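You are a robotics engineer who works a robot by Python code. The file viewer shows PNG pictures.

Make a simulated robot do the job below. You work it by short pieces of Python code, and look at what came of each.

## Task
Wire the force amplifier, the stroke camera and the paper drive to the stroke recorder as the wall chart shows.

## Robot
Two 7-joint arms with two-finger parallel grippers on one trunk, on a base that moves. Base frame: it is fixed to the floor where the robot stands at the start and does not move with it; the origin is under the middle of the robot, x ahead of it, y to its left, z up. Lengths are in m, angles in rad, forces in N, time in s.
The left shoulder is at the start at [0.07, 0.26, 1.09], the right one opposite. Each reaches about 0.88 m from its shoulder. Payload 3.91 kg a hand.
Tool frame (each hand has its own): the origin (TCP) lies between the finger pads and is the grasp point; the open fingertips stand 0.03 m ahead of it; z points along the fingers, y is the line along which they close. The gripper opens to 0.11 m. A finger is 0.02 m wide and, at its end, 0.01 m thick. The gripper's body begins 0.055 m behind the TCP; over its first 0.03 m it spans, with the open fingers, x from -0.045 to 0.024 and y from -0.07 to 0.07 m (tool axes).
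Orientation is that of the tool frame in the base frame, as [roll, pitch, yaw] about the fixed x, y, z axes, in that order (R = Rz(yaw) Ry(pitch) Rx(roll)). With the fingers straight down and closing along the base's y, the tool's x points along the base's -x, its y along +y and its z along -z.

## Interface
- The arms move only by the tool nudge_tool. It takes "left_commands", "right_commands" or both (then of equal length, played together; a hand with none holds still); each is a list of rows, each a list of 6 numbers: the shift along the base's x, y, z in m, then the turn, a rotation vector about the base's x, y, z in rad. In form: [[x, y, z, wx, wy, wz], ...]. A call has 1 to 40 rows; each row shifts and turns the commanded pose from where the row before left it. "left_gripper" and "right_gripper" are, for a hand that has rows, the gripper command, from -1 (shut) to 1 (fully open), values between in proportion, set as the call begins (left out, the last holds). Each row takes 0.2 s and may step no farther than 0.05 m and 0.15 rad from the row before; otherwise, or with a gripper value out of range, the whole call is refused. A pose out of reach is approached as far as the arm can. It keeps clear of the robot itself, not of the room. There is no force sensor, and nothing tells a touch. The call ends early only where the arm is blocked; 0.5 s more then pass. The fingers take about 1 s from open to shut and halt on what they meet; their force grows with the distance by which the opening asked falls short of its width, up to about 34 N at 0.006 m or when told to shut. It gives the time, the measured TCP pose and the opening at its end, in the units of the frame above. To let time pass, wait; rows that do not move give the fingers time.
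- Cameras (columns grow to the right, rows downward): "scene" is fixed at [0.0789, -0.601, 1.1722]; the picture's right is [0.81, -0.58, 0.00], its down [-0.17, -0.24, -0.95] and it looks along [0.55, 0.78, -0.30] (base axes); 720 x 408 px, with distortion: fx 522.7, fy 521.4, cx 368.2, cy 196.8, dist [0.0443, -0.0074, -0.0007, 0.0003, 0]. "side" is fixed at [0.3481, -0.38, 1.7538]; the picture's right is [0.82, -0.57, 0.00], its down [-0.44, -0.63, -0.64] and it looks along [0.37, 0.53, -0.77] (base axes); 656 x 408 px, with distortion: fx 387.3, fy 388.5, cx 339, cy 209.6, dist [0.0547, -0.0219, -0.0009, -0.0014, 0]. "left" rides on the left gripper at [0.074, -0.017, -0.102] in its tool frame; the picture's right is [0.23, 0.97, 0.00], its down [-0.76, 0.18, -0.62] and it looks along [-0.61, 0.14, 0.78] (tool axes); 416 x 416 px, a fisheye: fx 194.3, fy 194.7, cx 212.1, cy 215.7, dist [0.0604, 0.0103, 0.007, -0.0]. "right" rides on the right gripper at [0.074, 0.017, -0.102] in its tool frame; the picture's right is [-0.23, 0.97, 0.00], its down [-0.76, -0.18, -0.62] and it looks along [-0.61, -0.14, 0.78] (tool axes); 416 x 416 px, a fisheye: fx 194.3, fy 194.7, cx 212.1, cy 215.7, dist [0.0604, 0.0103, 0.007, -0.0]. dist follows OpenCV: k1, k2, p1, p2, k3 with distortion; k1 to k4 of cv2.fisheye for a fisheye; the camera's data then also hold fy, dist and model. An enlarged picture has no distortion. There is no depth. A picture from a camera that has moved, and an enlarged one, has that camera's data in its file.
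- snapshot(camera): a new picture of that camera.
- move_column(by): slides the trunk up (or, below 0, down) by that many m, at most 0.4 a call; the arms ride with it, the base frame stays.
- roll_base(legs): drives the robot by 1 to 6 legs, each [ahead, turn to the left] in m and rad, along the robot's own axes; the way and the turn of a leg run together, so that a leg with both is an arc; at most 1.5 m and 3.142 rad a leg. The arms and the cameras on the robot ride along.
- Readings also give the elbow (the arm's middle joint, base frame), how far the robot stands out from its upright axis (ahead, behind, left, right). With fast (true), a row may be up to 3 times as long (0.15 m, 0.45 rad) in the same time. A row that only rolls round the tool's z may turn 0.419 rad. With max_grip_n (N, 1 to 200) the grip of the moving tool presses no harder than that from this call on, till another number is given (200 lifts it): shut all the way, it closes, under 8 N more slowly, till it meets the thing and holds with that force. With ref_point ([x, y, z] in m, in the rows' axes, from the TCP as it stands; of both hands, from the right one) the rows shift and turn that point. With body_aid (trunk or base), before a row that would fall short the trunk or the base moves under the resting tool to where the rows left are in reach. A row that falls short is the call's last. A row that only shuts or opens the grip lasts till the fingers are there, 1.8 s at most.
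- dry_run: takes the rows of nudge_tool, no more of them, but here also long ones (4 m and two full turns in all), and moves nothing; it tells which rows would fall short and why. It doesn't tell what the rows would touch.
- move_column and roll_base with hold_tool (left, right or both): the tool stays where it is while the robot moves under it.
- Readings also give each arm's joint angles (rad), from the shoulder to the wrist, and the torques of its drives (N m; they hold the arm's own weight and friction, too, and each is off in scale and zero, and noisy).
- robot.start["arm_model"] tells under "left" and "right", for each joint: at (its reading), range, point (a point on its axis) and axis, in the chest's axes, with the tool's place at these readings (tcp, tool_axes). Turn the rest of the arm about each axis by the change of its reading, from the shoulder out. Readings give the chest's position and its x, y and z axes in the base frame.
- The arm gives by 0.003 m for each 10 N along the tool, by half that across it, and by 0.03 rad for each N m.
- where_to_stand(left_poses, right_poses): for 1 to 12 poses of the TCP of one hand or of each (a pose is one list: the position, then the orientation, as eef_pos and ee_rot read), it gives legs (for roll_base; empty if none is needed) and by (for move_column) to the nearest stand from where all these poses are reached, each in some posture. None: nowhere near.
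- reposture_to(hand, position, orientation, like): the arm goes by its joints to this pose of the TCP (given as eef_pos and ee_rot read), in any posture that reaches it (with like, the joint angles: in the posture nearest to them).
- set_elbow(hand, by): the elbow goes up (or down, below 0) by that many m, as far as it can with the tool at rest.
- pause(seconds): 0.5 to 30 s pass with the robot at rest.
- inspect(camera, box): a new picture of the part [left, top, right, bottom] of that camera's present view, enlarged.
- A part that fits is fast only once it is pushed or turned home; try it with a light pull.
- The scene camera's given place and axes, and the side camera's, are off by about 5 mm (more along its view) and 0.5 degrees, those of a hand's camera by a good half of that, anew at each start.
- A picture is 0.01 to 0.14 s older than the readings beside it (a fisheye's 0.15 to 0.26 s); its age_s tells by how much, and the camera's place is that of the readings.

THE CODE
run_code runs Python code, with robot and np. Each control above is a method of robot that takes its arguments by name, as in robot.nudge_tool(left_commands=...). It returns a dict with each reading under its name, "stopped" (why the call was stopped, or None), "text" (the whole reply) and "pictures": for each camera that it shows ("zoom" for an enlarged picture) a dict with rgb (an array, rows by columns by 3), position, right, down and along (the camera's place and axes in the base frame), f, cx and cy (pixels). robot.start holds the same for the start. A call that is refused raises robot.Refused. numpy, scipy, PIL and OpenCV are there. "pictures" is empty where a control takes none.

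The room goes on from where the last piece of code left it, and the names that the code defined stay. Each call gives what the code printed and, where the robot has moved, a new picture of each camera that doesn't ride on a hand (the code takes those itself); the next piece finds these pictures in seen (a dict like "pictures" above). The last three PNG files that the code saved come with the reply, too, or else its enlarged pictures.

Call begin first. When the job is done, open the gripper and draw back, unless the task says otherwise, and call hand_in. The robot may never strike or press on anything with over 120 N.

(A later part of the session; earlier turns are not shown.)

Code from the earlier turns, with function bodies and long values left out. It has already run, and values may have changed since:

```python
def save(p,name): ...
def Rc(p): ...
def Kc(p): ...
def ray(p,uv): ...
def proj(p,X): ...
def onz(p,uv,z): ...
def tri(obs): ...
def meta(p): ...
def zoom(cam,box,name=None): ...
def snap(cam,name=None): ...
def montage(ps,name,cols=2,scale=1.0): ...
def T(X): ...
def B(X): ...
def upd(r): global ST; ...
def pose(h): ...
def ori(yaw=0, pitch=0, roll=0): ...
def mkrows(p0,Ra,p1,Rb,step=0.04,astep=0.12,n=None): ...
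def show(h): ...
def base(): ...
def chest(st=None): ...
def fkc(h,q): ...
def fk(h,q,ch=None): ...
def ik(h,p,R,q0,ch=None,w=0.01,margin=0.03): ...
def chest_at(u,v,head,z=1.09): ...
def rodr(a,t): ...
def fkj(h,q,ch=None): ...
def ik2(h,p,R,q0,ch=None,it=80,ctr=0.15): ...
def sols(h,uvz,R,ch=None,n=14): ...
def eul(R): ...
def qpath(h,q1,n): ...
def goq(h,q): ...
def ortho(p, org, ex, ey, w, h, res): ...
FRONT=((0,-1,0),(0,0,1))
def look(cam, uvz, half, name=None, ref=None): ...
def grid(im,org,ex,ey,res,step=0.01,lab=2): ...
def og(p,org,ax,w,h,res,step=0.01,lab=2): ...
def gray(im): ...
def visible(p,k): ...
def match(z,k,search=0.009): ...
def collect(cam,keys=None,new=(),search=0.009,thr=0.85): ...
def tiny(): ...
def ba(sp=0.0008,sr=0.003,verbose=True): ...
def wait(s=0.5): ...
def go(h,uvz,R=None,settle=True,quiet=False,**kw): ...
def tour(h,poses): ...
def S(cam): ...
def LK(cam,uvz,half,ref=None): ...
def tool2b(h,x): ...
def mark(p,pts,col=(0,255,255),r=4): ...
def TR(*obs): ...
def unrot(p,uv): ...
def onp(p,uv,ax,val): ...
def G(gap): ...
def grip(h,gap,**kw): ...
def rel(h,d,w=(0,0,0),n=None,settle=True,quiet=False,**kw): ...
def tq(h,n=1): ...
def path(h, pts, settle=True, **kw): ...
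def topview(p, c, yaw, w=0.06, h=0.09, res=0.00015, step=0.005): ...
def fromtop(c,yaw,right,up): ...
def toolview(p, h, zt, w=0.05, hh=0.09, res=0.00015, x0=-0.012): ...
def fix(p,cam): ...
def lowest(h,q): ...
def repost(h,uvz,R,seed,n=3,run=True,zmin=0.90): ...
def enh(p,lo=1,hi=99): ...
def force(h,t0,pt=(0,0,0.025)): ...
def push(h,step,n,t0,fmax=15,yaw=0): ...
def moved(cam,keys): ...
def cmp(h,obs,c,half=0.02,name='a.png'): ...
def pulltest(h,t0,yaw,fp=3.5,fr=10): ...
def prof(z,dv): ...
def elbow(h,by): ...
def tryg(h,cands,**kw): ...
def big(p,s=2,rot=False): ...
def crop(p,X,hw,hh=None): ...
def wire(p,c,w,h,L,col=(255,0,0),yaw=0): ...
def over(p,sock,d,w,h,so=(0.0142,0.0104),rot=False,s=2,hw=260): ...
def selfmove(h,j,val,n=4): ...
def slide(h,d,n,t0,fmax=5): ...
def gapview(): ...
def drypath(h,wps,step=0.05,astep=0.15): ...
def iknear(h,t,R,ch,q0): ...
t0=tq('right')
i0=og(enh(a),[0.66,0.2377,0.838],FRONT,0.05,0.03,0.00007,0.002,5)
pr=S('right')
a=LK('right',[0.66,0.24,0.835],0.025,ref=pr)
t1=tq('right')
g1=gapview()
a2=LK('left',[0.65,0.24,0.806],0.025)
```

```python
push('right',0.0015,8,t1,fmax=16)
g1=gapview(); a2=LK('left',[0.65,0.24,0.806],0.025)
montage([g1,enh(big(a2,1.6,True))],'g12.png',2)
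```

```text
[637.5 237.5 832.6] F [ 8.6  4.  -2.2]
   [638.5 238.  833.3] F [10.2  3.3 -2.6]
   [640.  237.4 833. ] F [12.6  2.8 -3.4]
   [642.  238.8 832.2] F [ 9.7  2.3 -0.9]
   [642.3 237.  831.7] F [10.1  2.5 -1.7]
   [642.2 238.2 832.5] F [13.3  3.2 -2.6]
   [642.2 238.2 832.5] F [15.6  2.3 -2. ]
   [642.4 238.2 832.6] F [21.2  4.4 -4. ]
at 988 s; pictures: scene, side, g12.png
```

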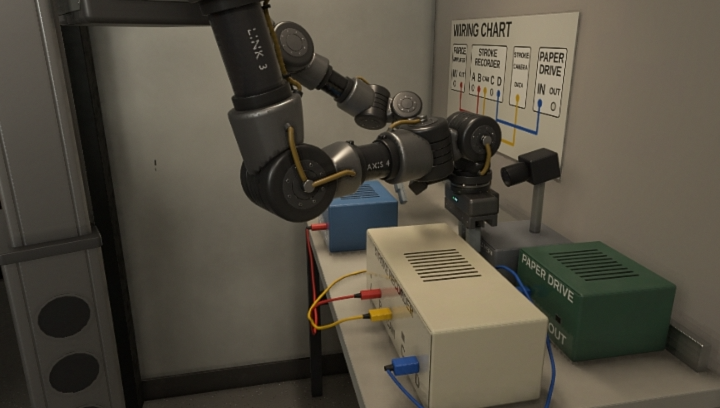

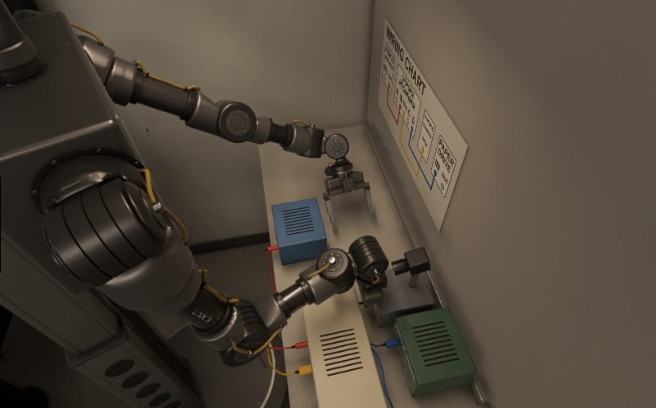

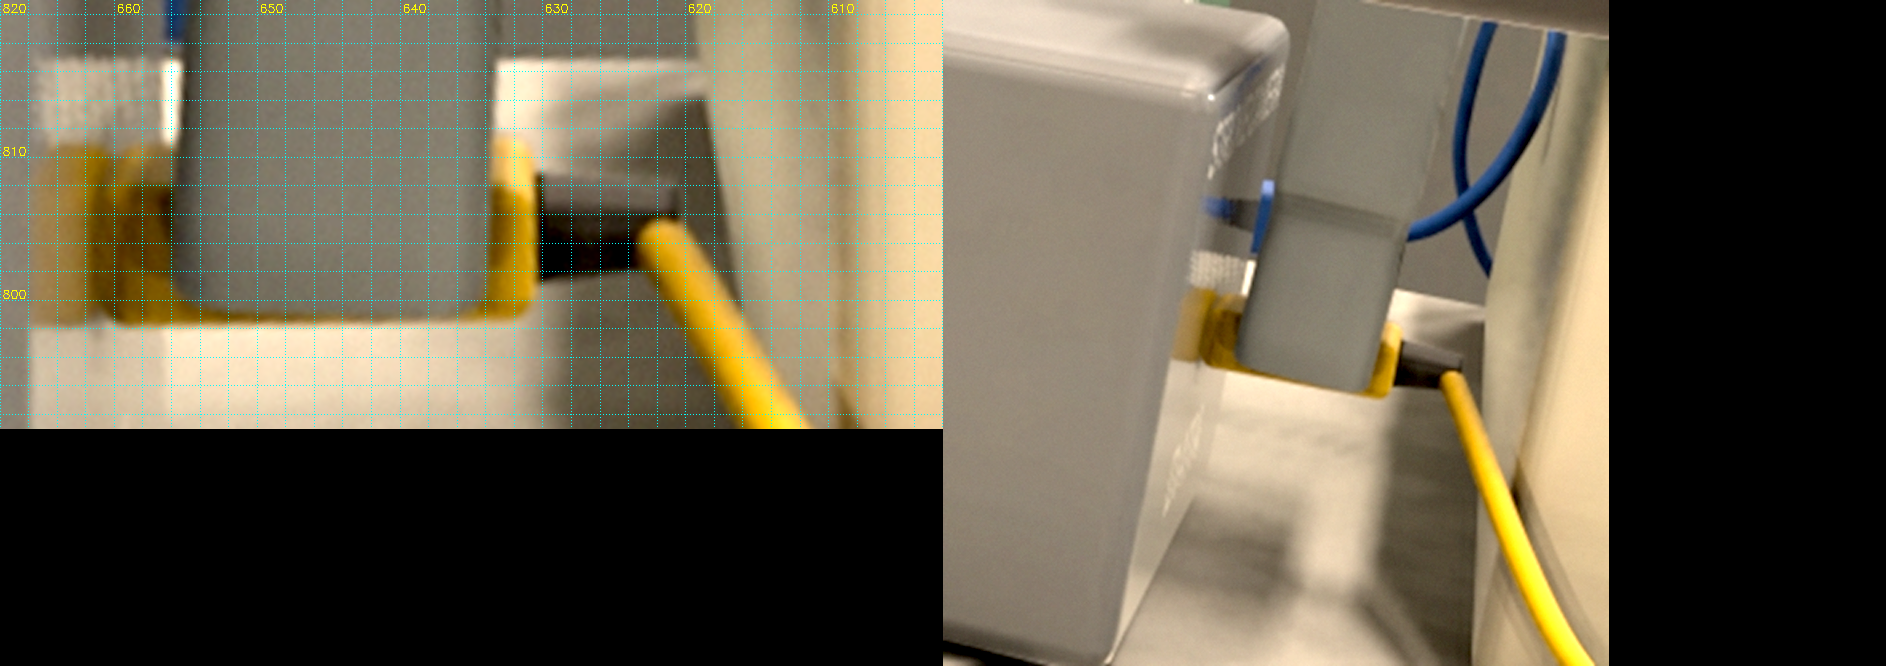

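```python
pulltest('right',t1,0,fp=4.0)
g1=gapview(); a2=LK('left',[0.65,0.24,0.806],0.025)
montage([g1,enh(big(a2,1.6,True))],'g13.png',2)
print(force('right',t1).round(1))
```

```text
pull -5.8 moved mm 0.5 cmd 12
reseat 10.5 0.3
relax [-0.4  2.6  1.9] 0.0
[-0.4  2.6  1.9]
at 1006 s; pictures: scene, side, g13.png
```

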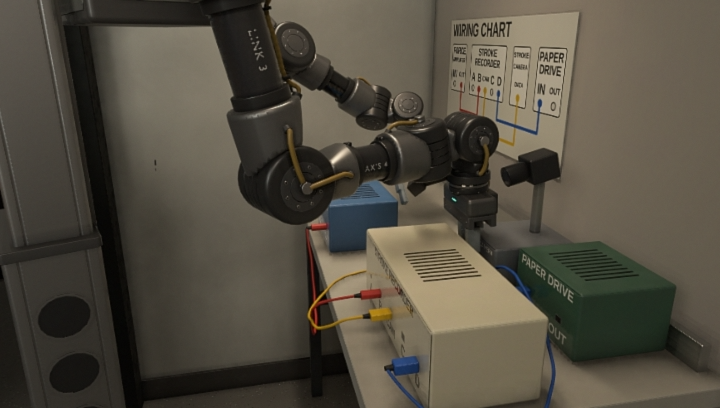

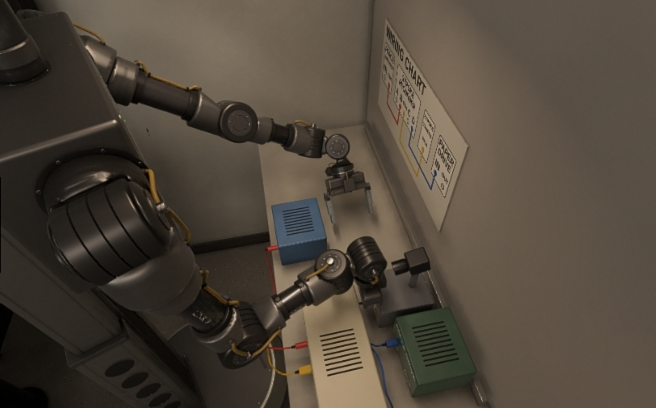

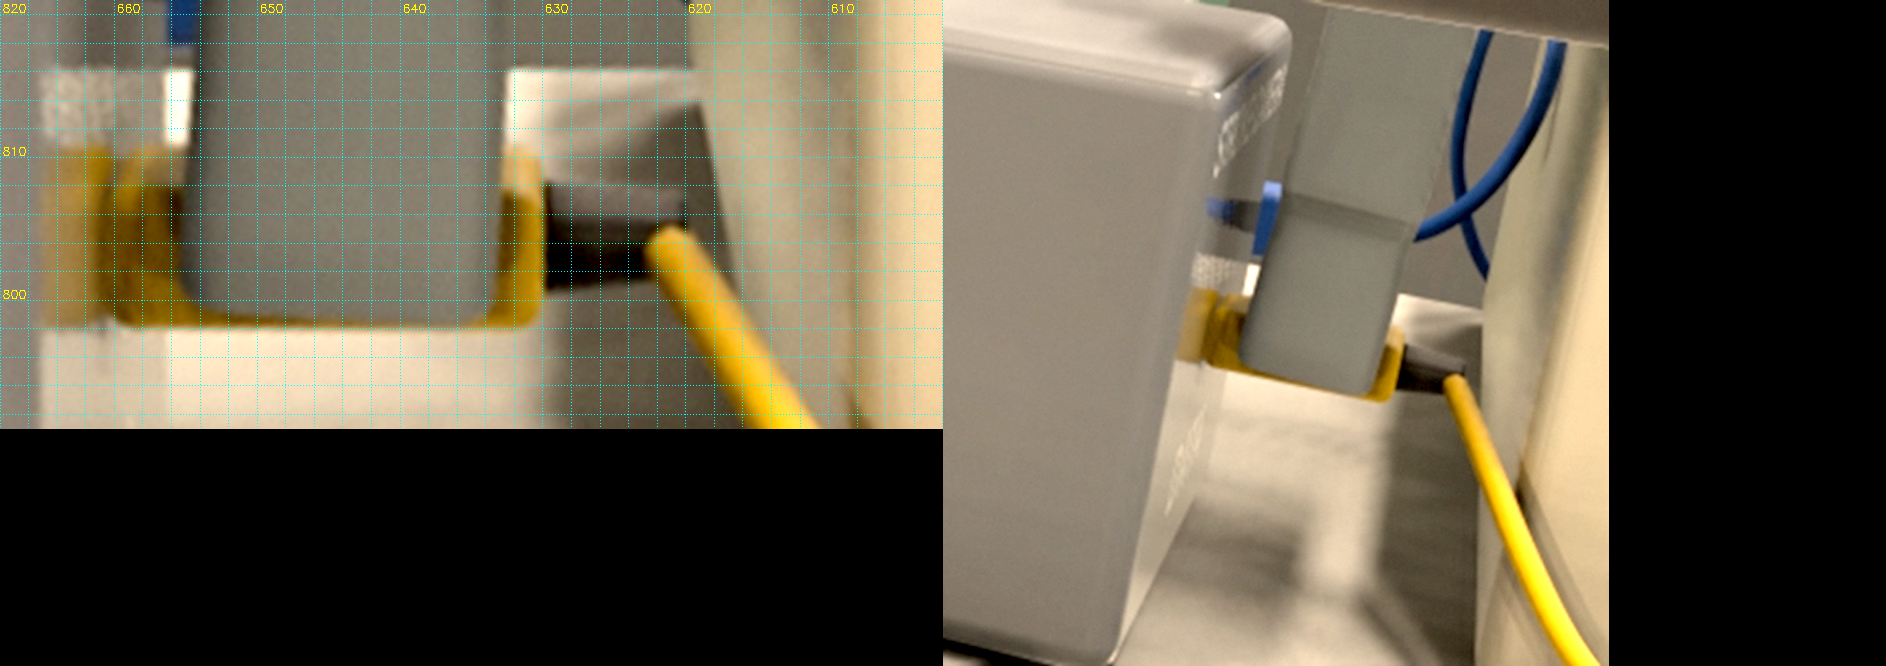

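```python
grip('right',0.03)
t2=tq('right')
slide('right',(-0.001,0,0.006),4,t2,fmax=6)
go('right',(0.6355,0.238,0.858),ori(0,4),step=0.004); 
g1=LK('left',[0.645,0.24,0.812],0.035)
go('right',(0.6355,0.30,0.858),ori(0,4),step=0.012); print(force('right',t2).round(1))
go('right',(0.625,0.325,0.87),ori(0,6),step=0.012)
a=LK('right',[0.645,0.238,0.806],0.035)
montage([enh(big(g1,1.6,True)),enh(big(a,1.6,True))],'g14.png',2)
```

```text
right gap 0.0298
   [641.7 239.7 837.7] F [-0.3  0.2  1.1]
   [641.7 239.9 845.5] F [-0.1  0.2  0.5]
   [639.6 237.7 851.4] F [0.2 0.  0. ]
   [638.5 238.5 857.3] F [ 0.2  0.1 -1. ]
right uvz [0.6347 0.2377 0.8579] zyx [ 0.0461 -0.0233  4.0107] gap 0.0298 q [0.103, 0.073, -0.056, 1.742, 0.241, -1.78, 0.183] elbow [0.3325 0.1273 0.9961] t 1013.9
right uvz [0.6356 0.3004 0.8567] zyx [ 0.0461 -0.0233  4.0107] gap 0.0298 q [0.175, 0.052, -0.213, 1.662, 0.253, -1.768, 0.325] elbow [0.3566 0.1501 0.9985] t 1016.2
[-0.5  2.4 -0.3]
right uvz [0.6252 0.3259 0.8704] zyx [0.1145 0.0908 5.9588] gap 0.0298 q [0.182, 0.066, -0.316, 1.705, 0.264, -1.784, 0.417] elbow [0.3591 0.1494 1.0017] t 1017.8
at 1018 s; pictures: scene, side, g14.png
```

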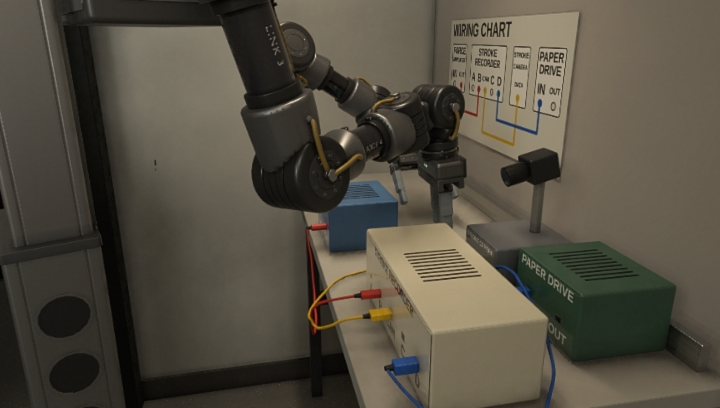

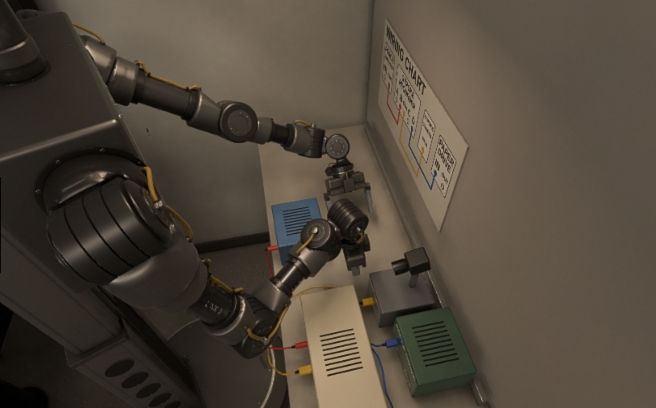

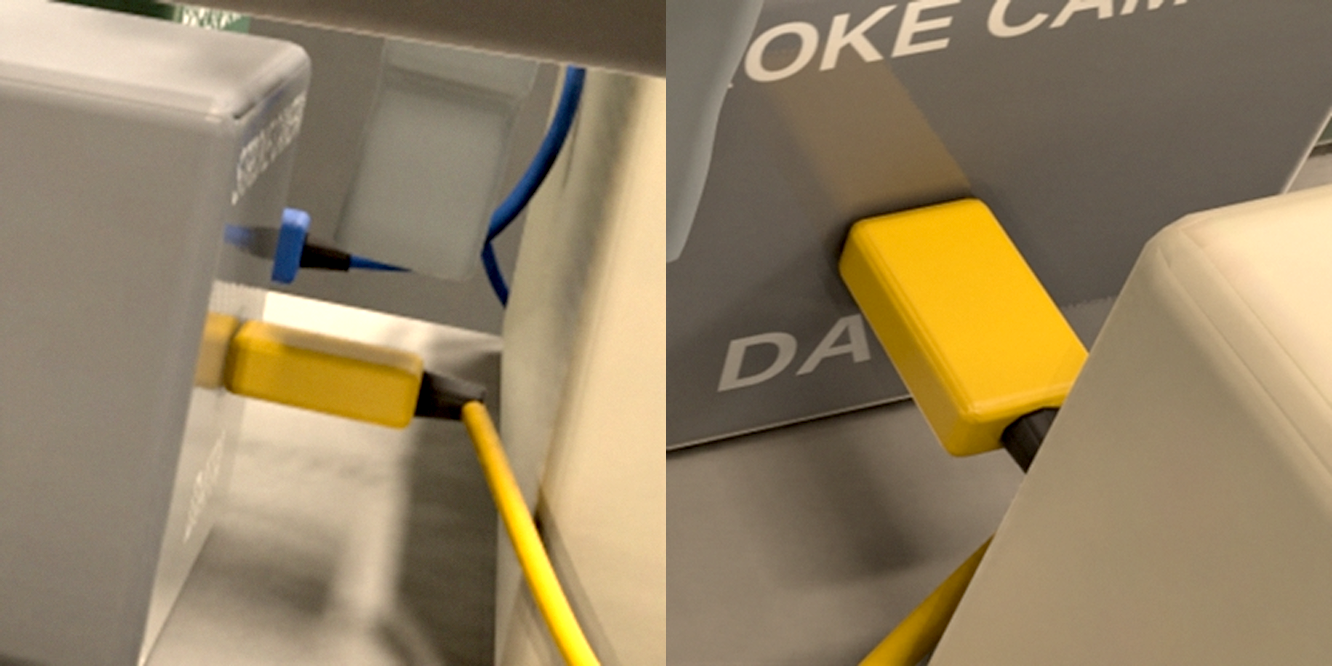

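```python
go('left',(0.65,0.62,0.90),ori(-76,36),step=0.03)
tryg('left',[((0.58,0.76,0.94),ori(-55,36)),((0.60,0.72,0.93),ori(-62,34))],step=0.03)
go('right',(0.61,0.325,0.93),ori(0,18),step=0.02)
r=upd(robot.move_column(by=0.045)); wait(0.6); base()
tryg('right',[((0.54,0.22,1.02),ori(0,32)),((0.55,0.22,1.0),ori(0,30))],step=0.03,grip=1.0)
show('left')
```

```text
left uvz [0.6519 0.6191 0.9004] zyx [-75.7494   0.3966  36.3265] gap 0.1099 q [0.754, -0.227, 0.592, 0.696, -0.974, -1.524, -0.984] elbow [0.355  0.6492 1.1131] t 1019.8
left uvz [0.5775 0.759  0.9392] zyx [-55.11    -0.2136  35.7529] gap 0.1099 q [0.831, -0.312, 1.33, 1.189, -1.278, -2.014, -0.941] elbow [0.3666 0.6258 1.1236] t 1022.1
right uvz [0.6098 0.3238 0.9301] zyx [-0.0606  0.1958 17.991 ] gap 0.0298 q [0.185, 0.248, -0.55, 1.981, 0.244, -1.82, 0.689] elbow [0.3766 0.089  1.0053] t 1024.0
base uv [0.1029 0.3443] head 21.338422394120613 stands [0.662, 0.284, 0.386, 0.41] chest z 1.409
right uvz [0.5419 0.2196 1.0209] zyx [ 0.0084  0.0288 31.8565] gap 0.1101 q [0.028, 0.705, -0.721, 2.436, 0.014, -1.761, 1.253] elbow [ 0.3753 -0.0772  1.1102] t 1027.9
left uvz [0.5784 0.759  0.9859] zyx [-55.11    -0.2136  35.7529] gap 0.1099 q [0.833, -0.316, 1.33, 1.192, -1.272, -2.016, -0.944] elbow [0.3684 0.6296 1.1663] t 1027.9
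at 1028 s; pictures: scene, side
```

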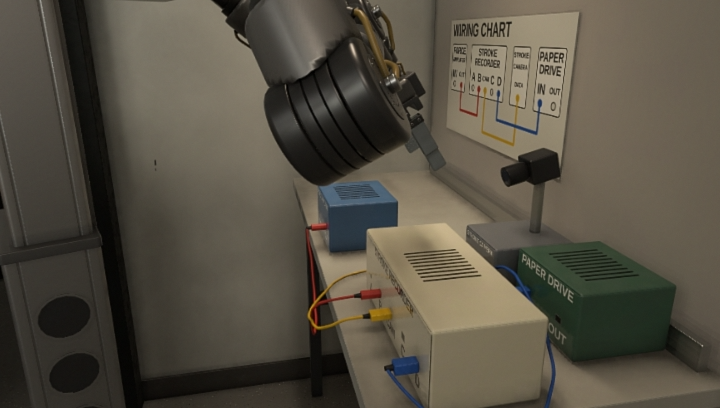

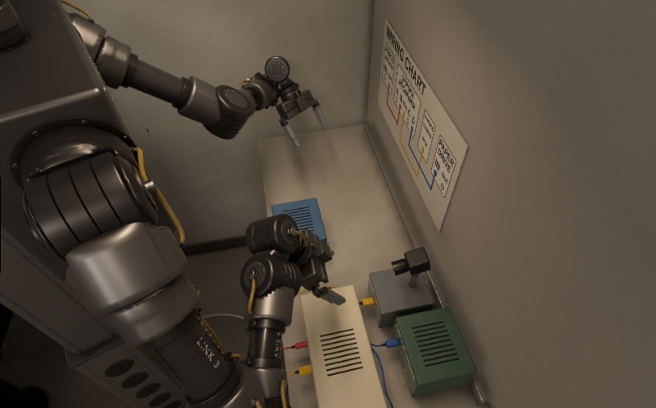

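```python
wait(3)
ch=robot.inspect(camera='scene',box=[440,5,590,175])['pictures']['zoom']['rgb']
p1=LK('scene',[0.455,0.15,0.81],0.05); p2=LK('scene',[0.455,-0.005,0.81],0.045); p3=LK('scene',[0.42,0.47,0.81],0.05)
p4=LK('side',[0.65,0.238,0.806],0.04); p5=LK('side',[0.675,0.12,0.81],0.04)
montage([ch,enh(p1),enh(p2),enh(p3),enh(p4),enh(p5)],'f1.png',2,1.2)
pr=S('right'); montage([enh(big(pr,2,True))],'f2.png',1)
```

```text
at 1031 s; pictures: scene, side, f1.png, f2.png
```

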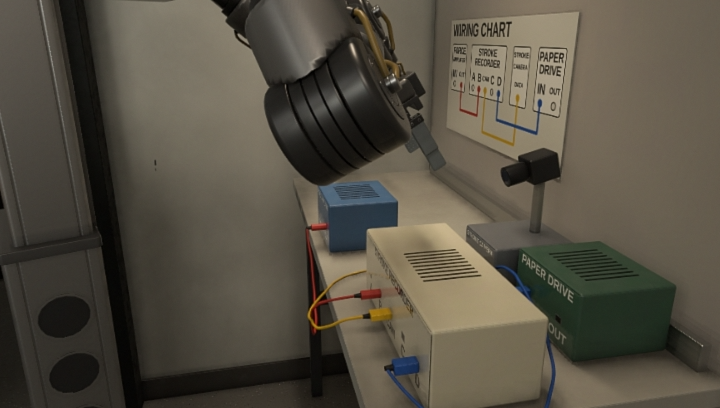

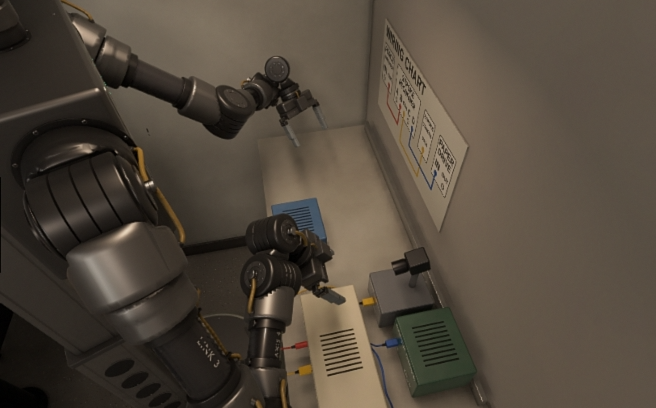

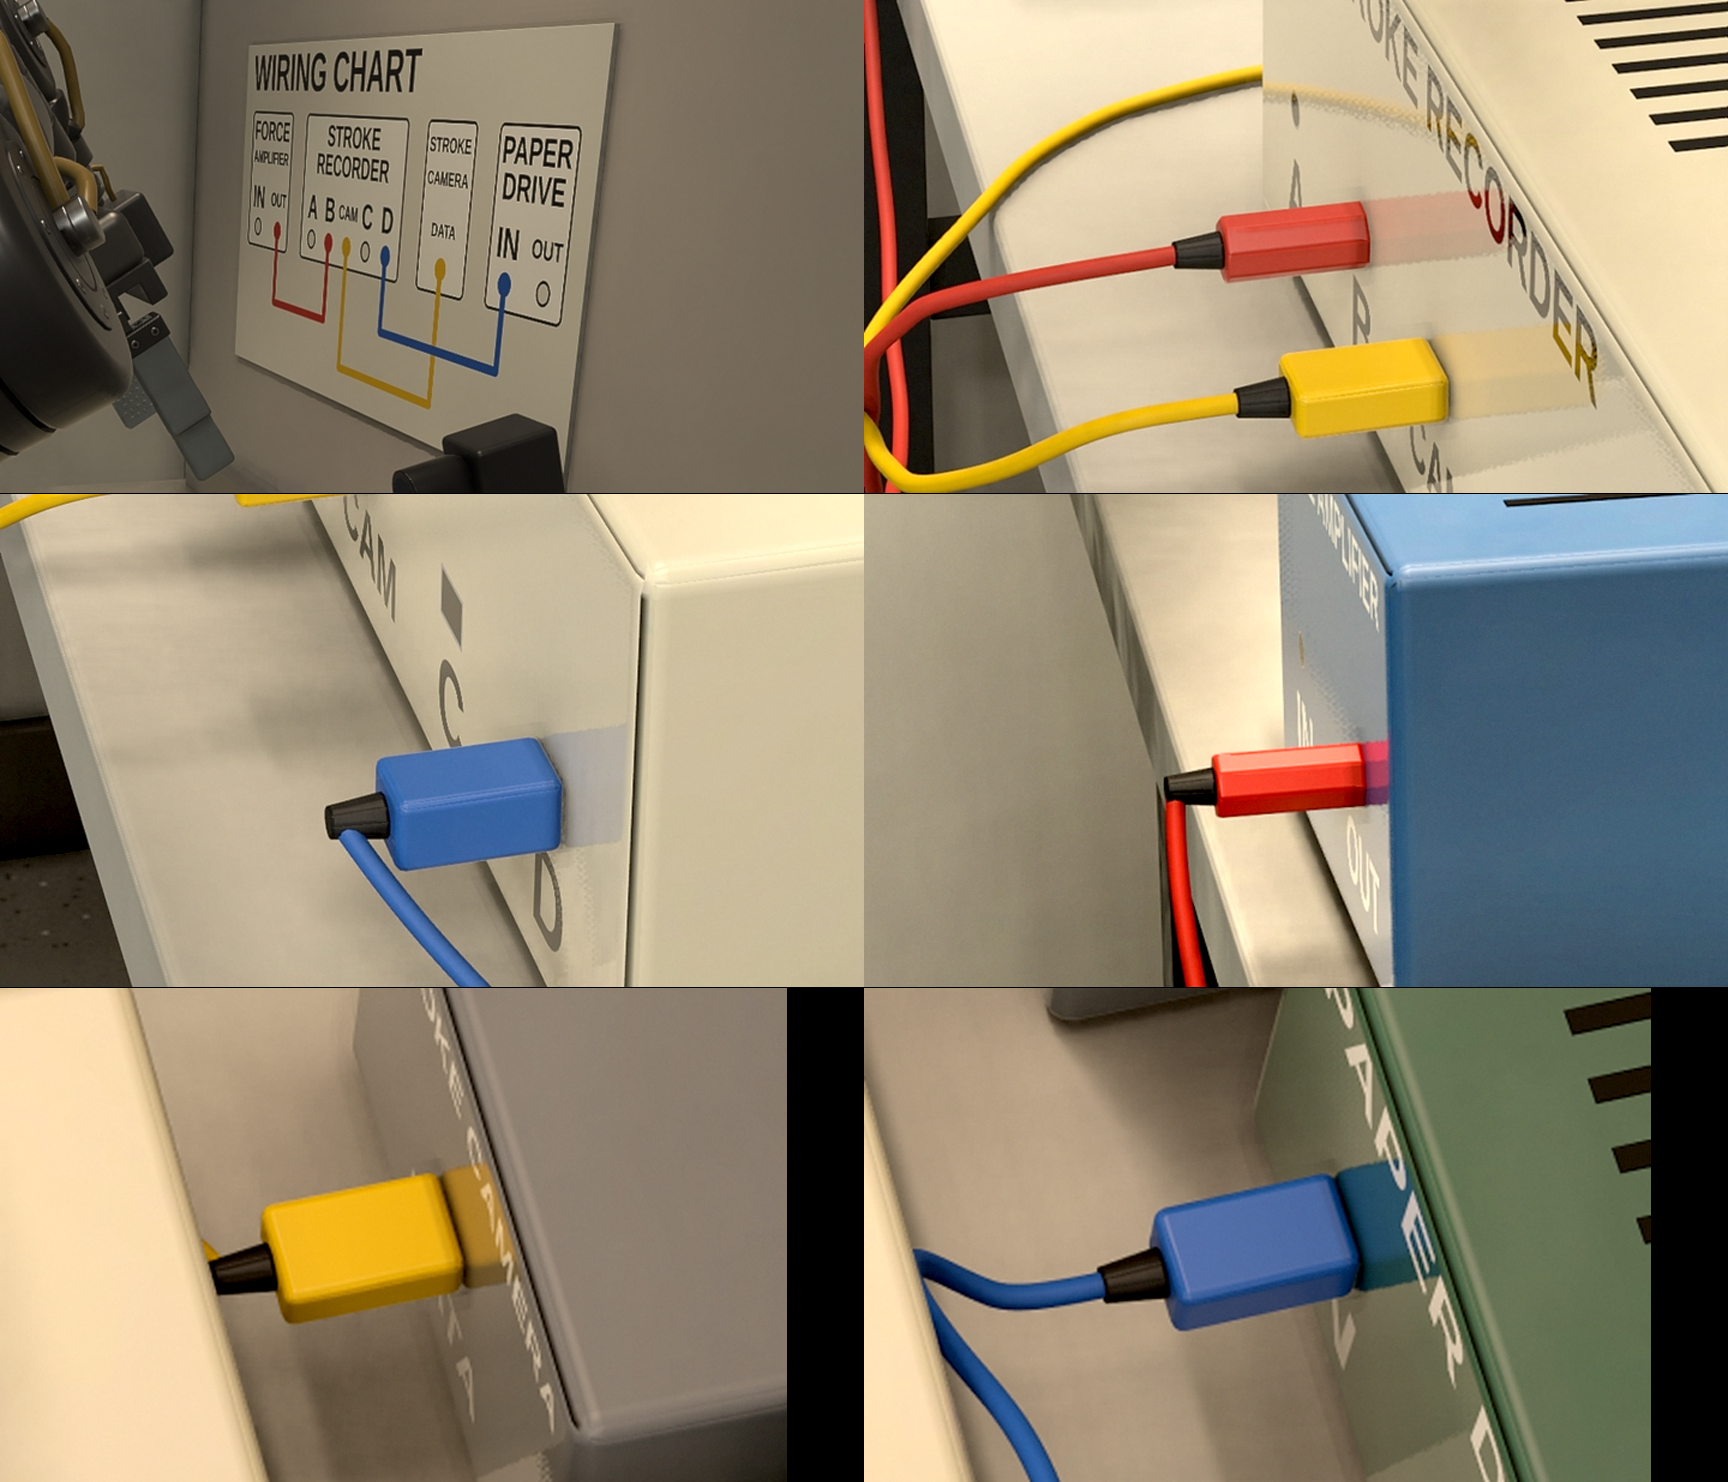

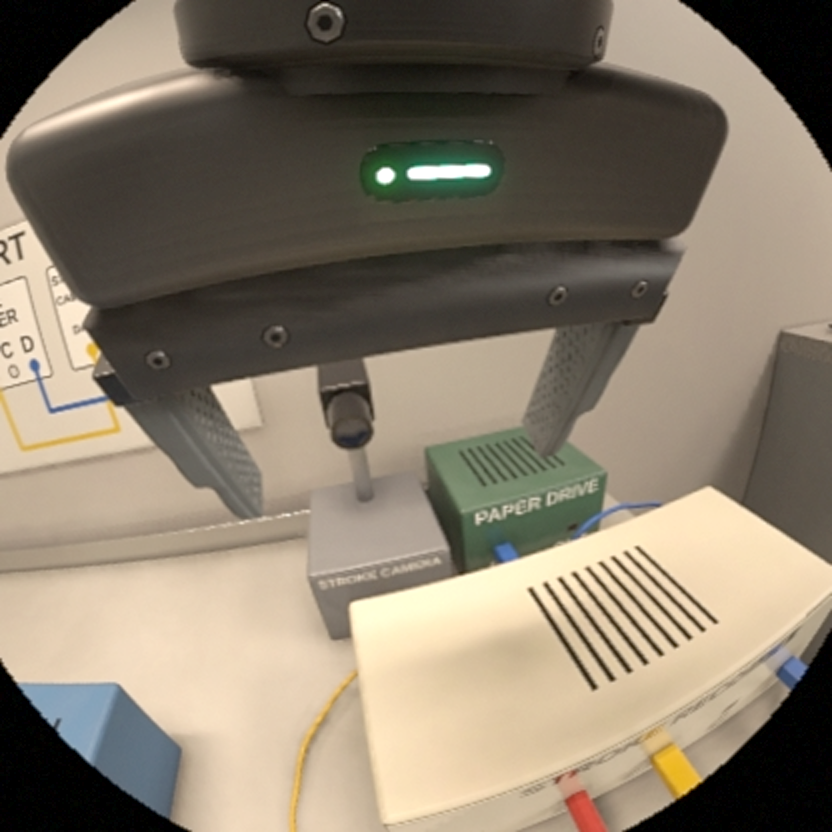

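Request:
hand_in()

```text
Handed in.
```

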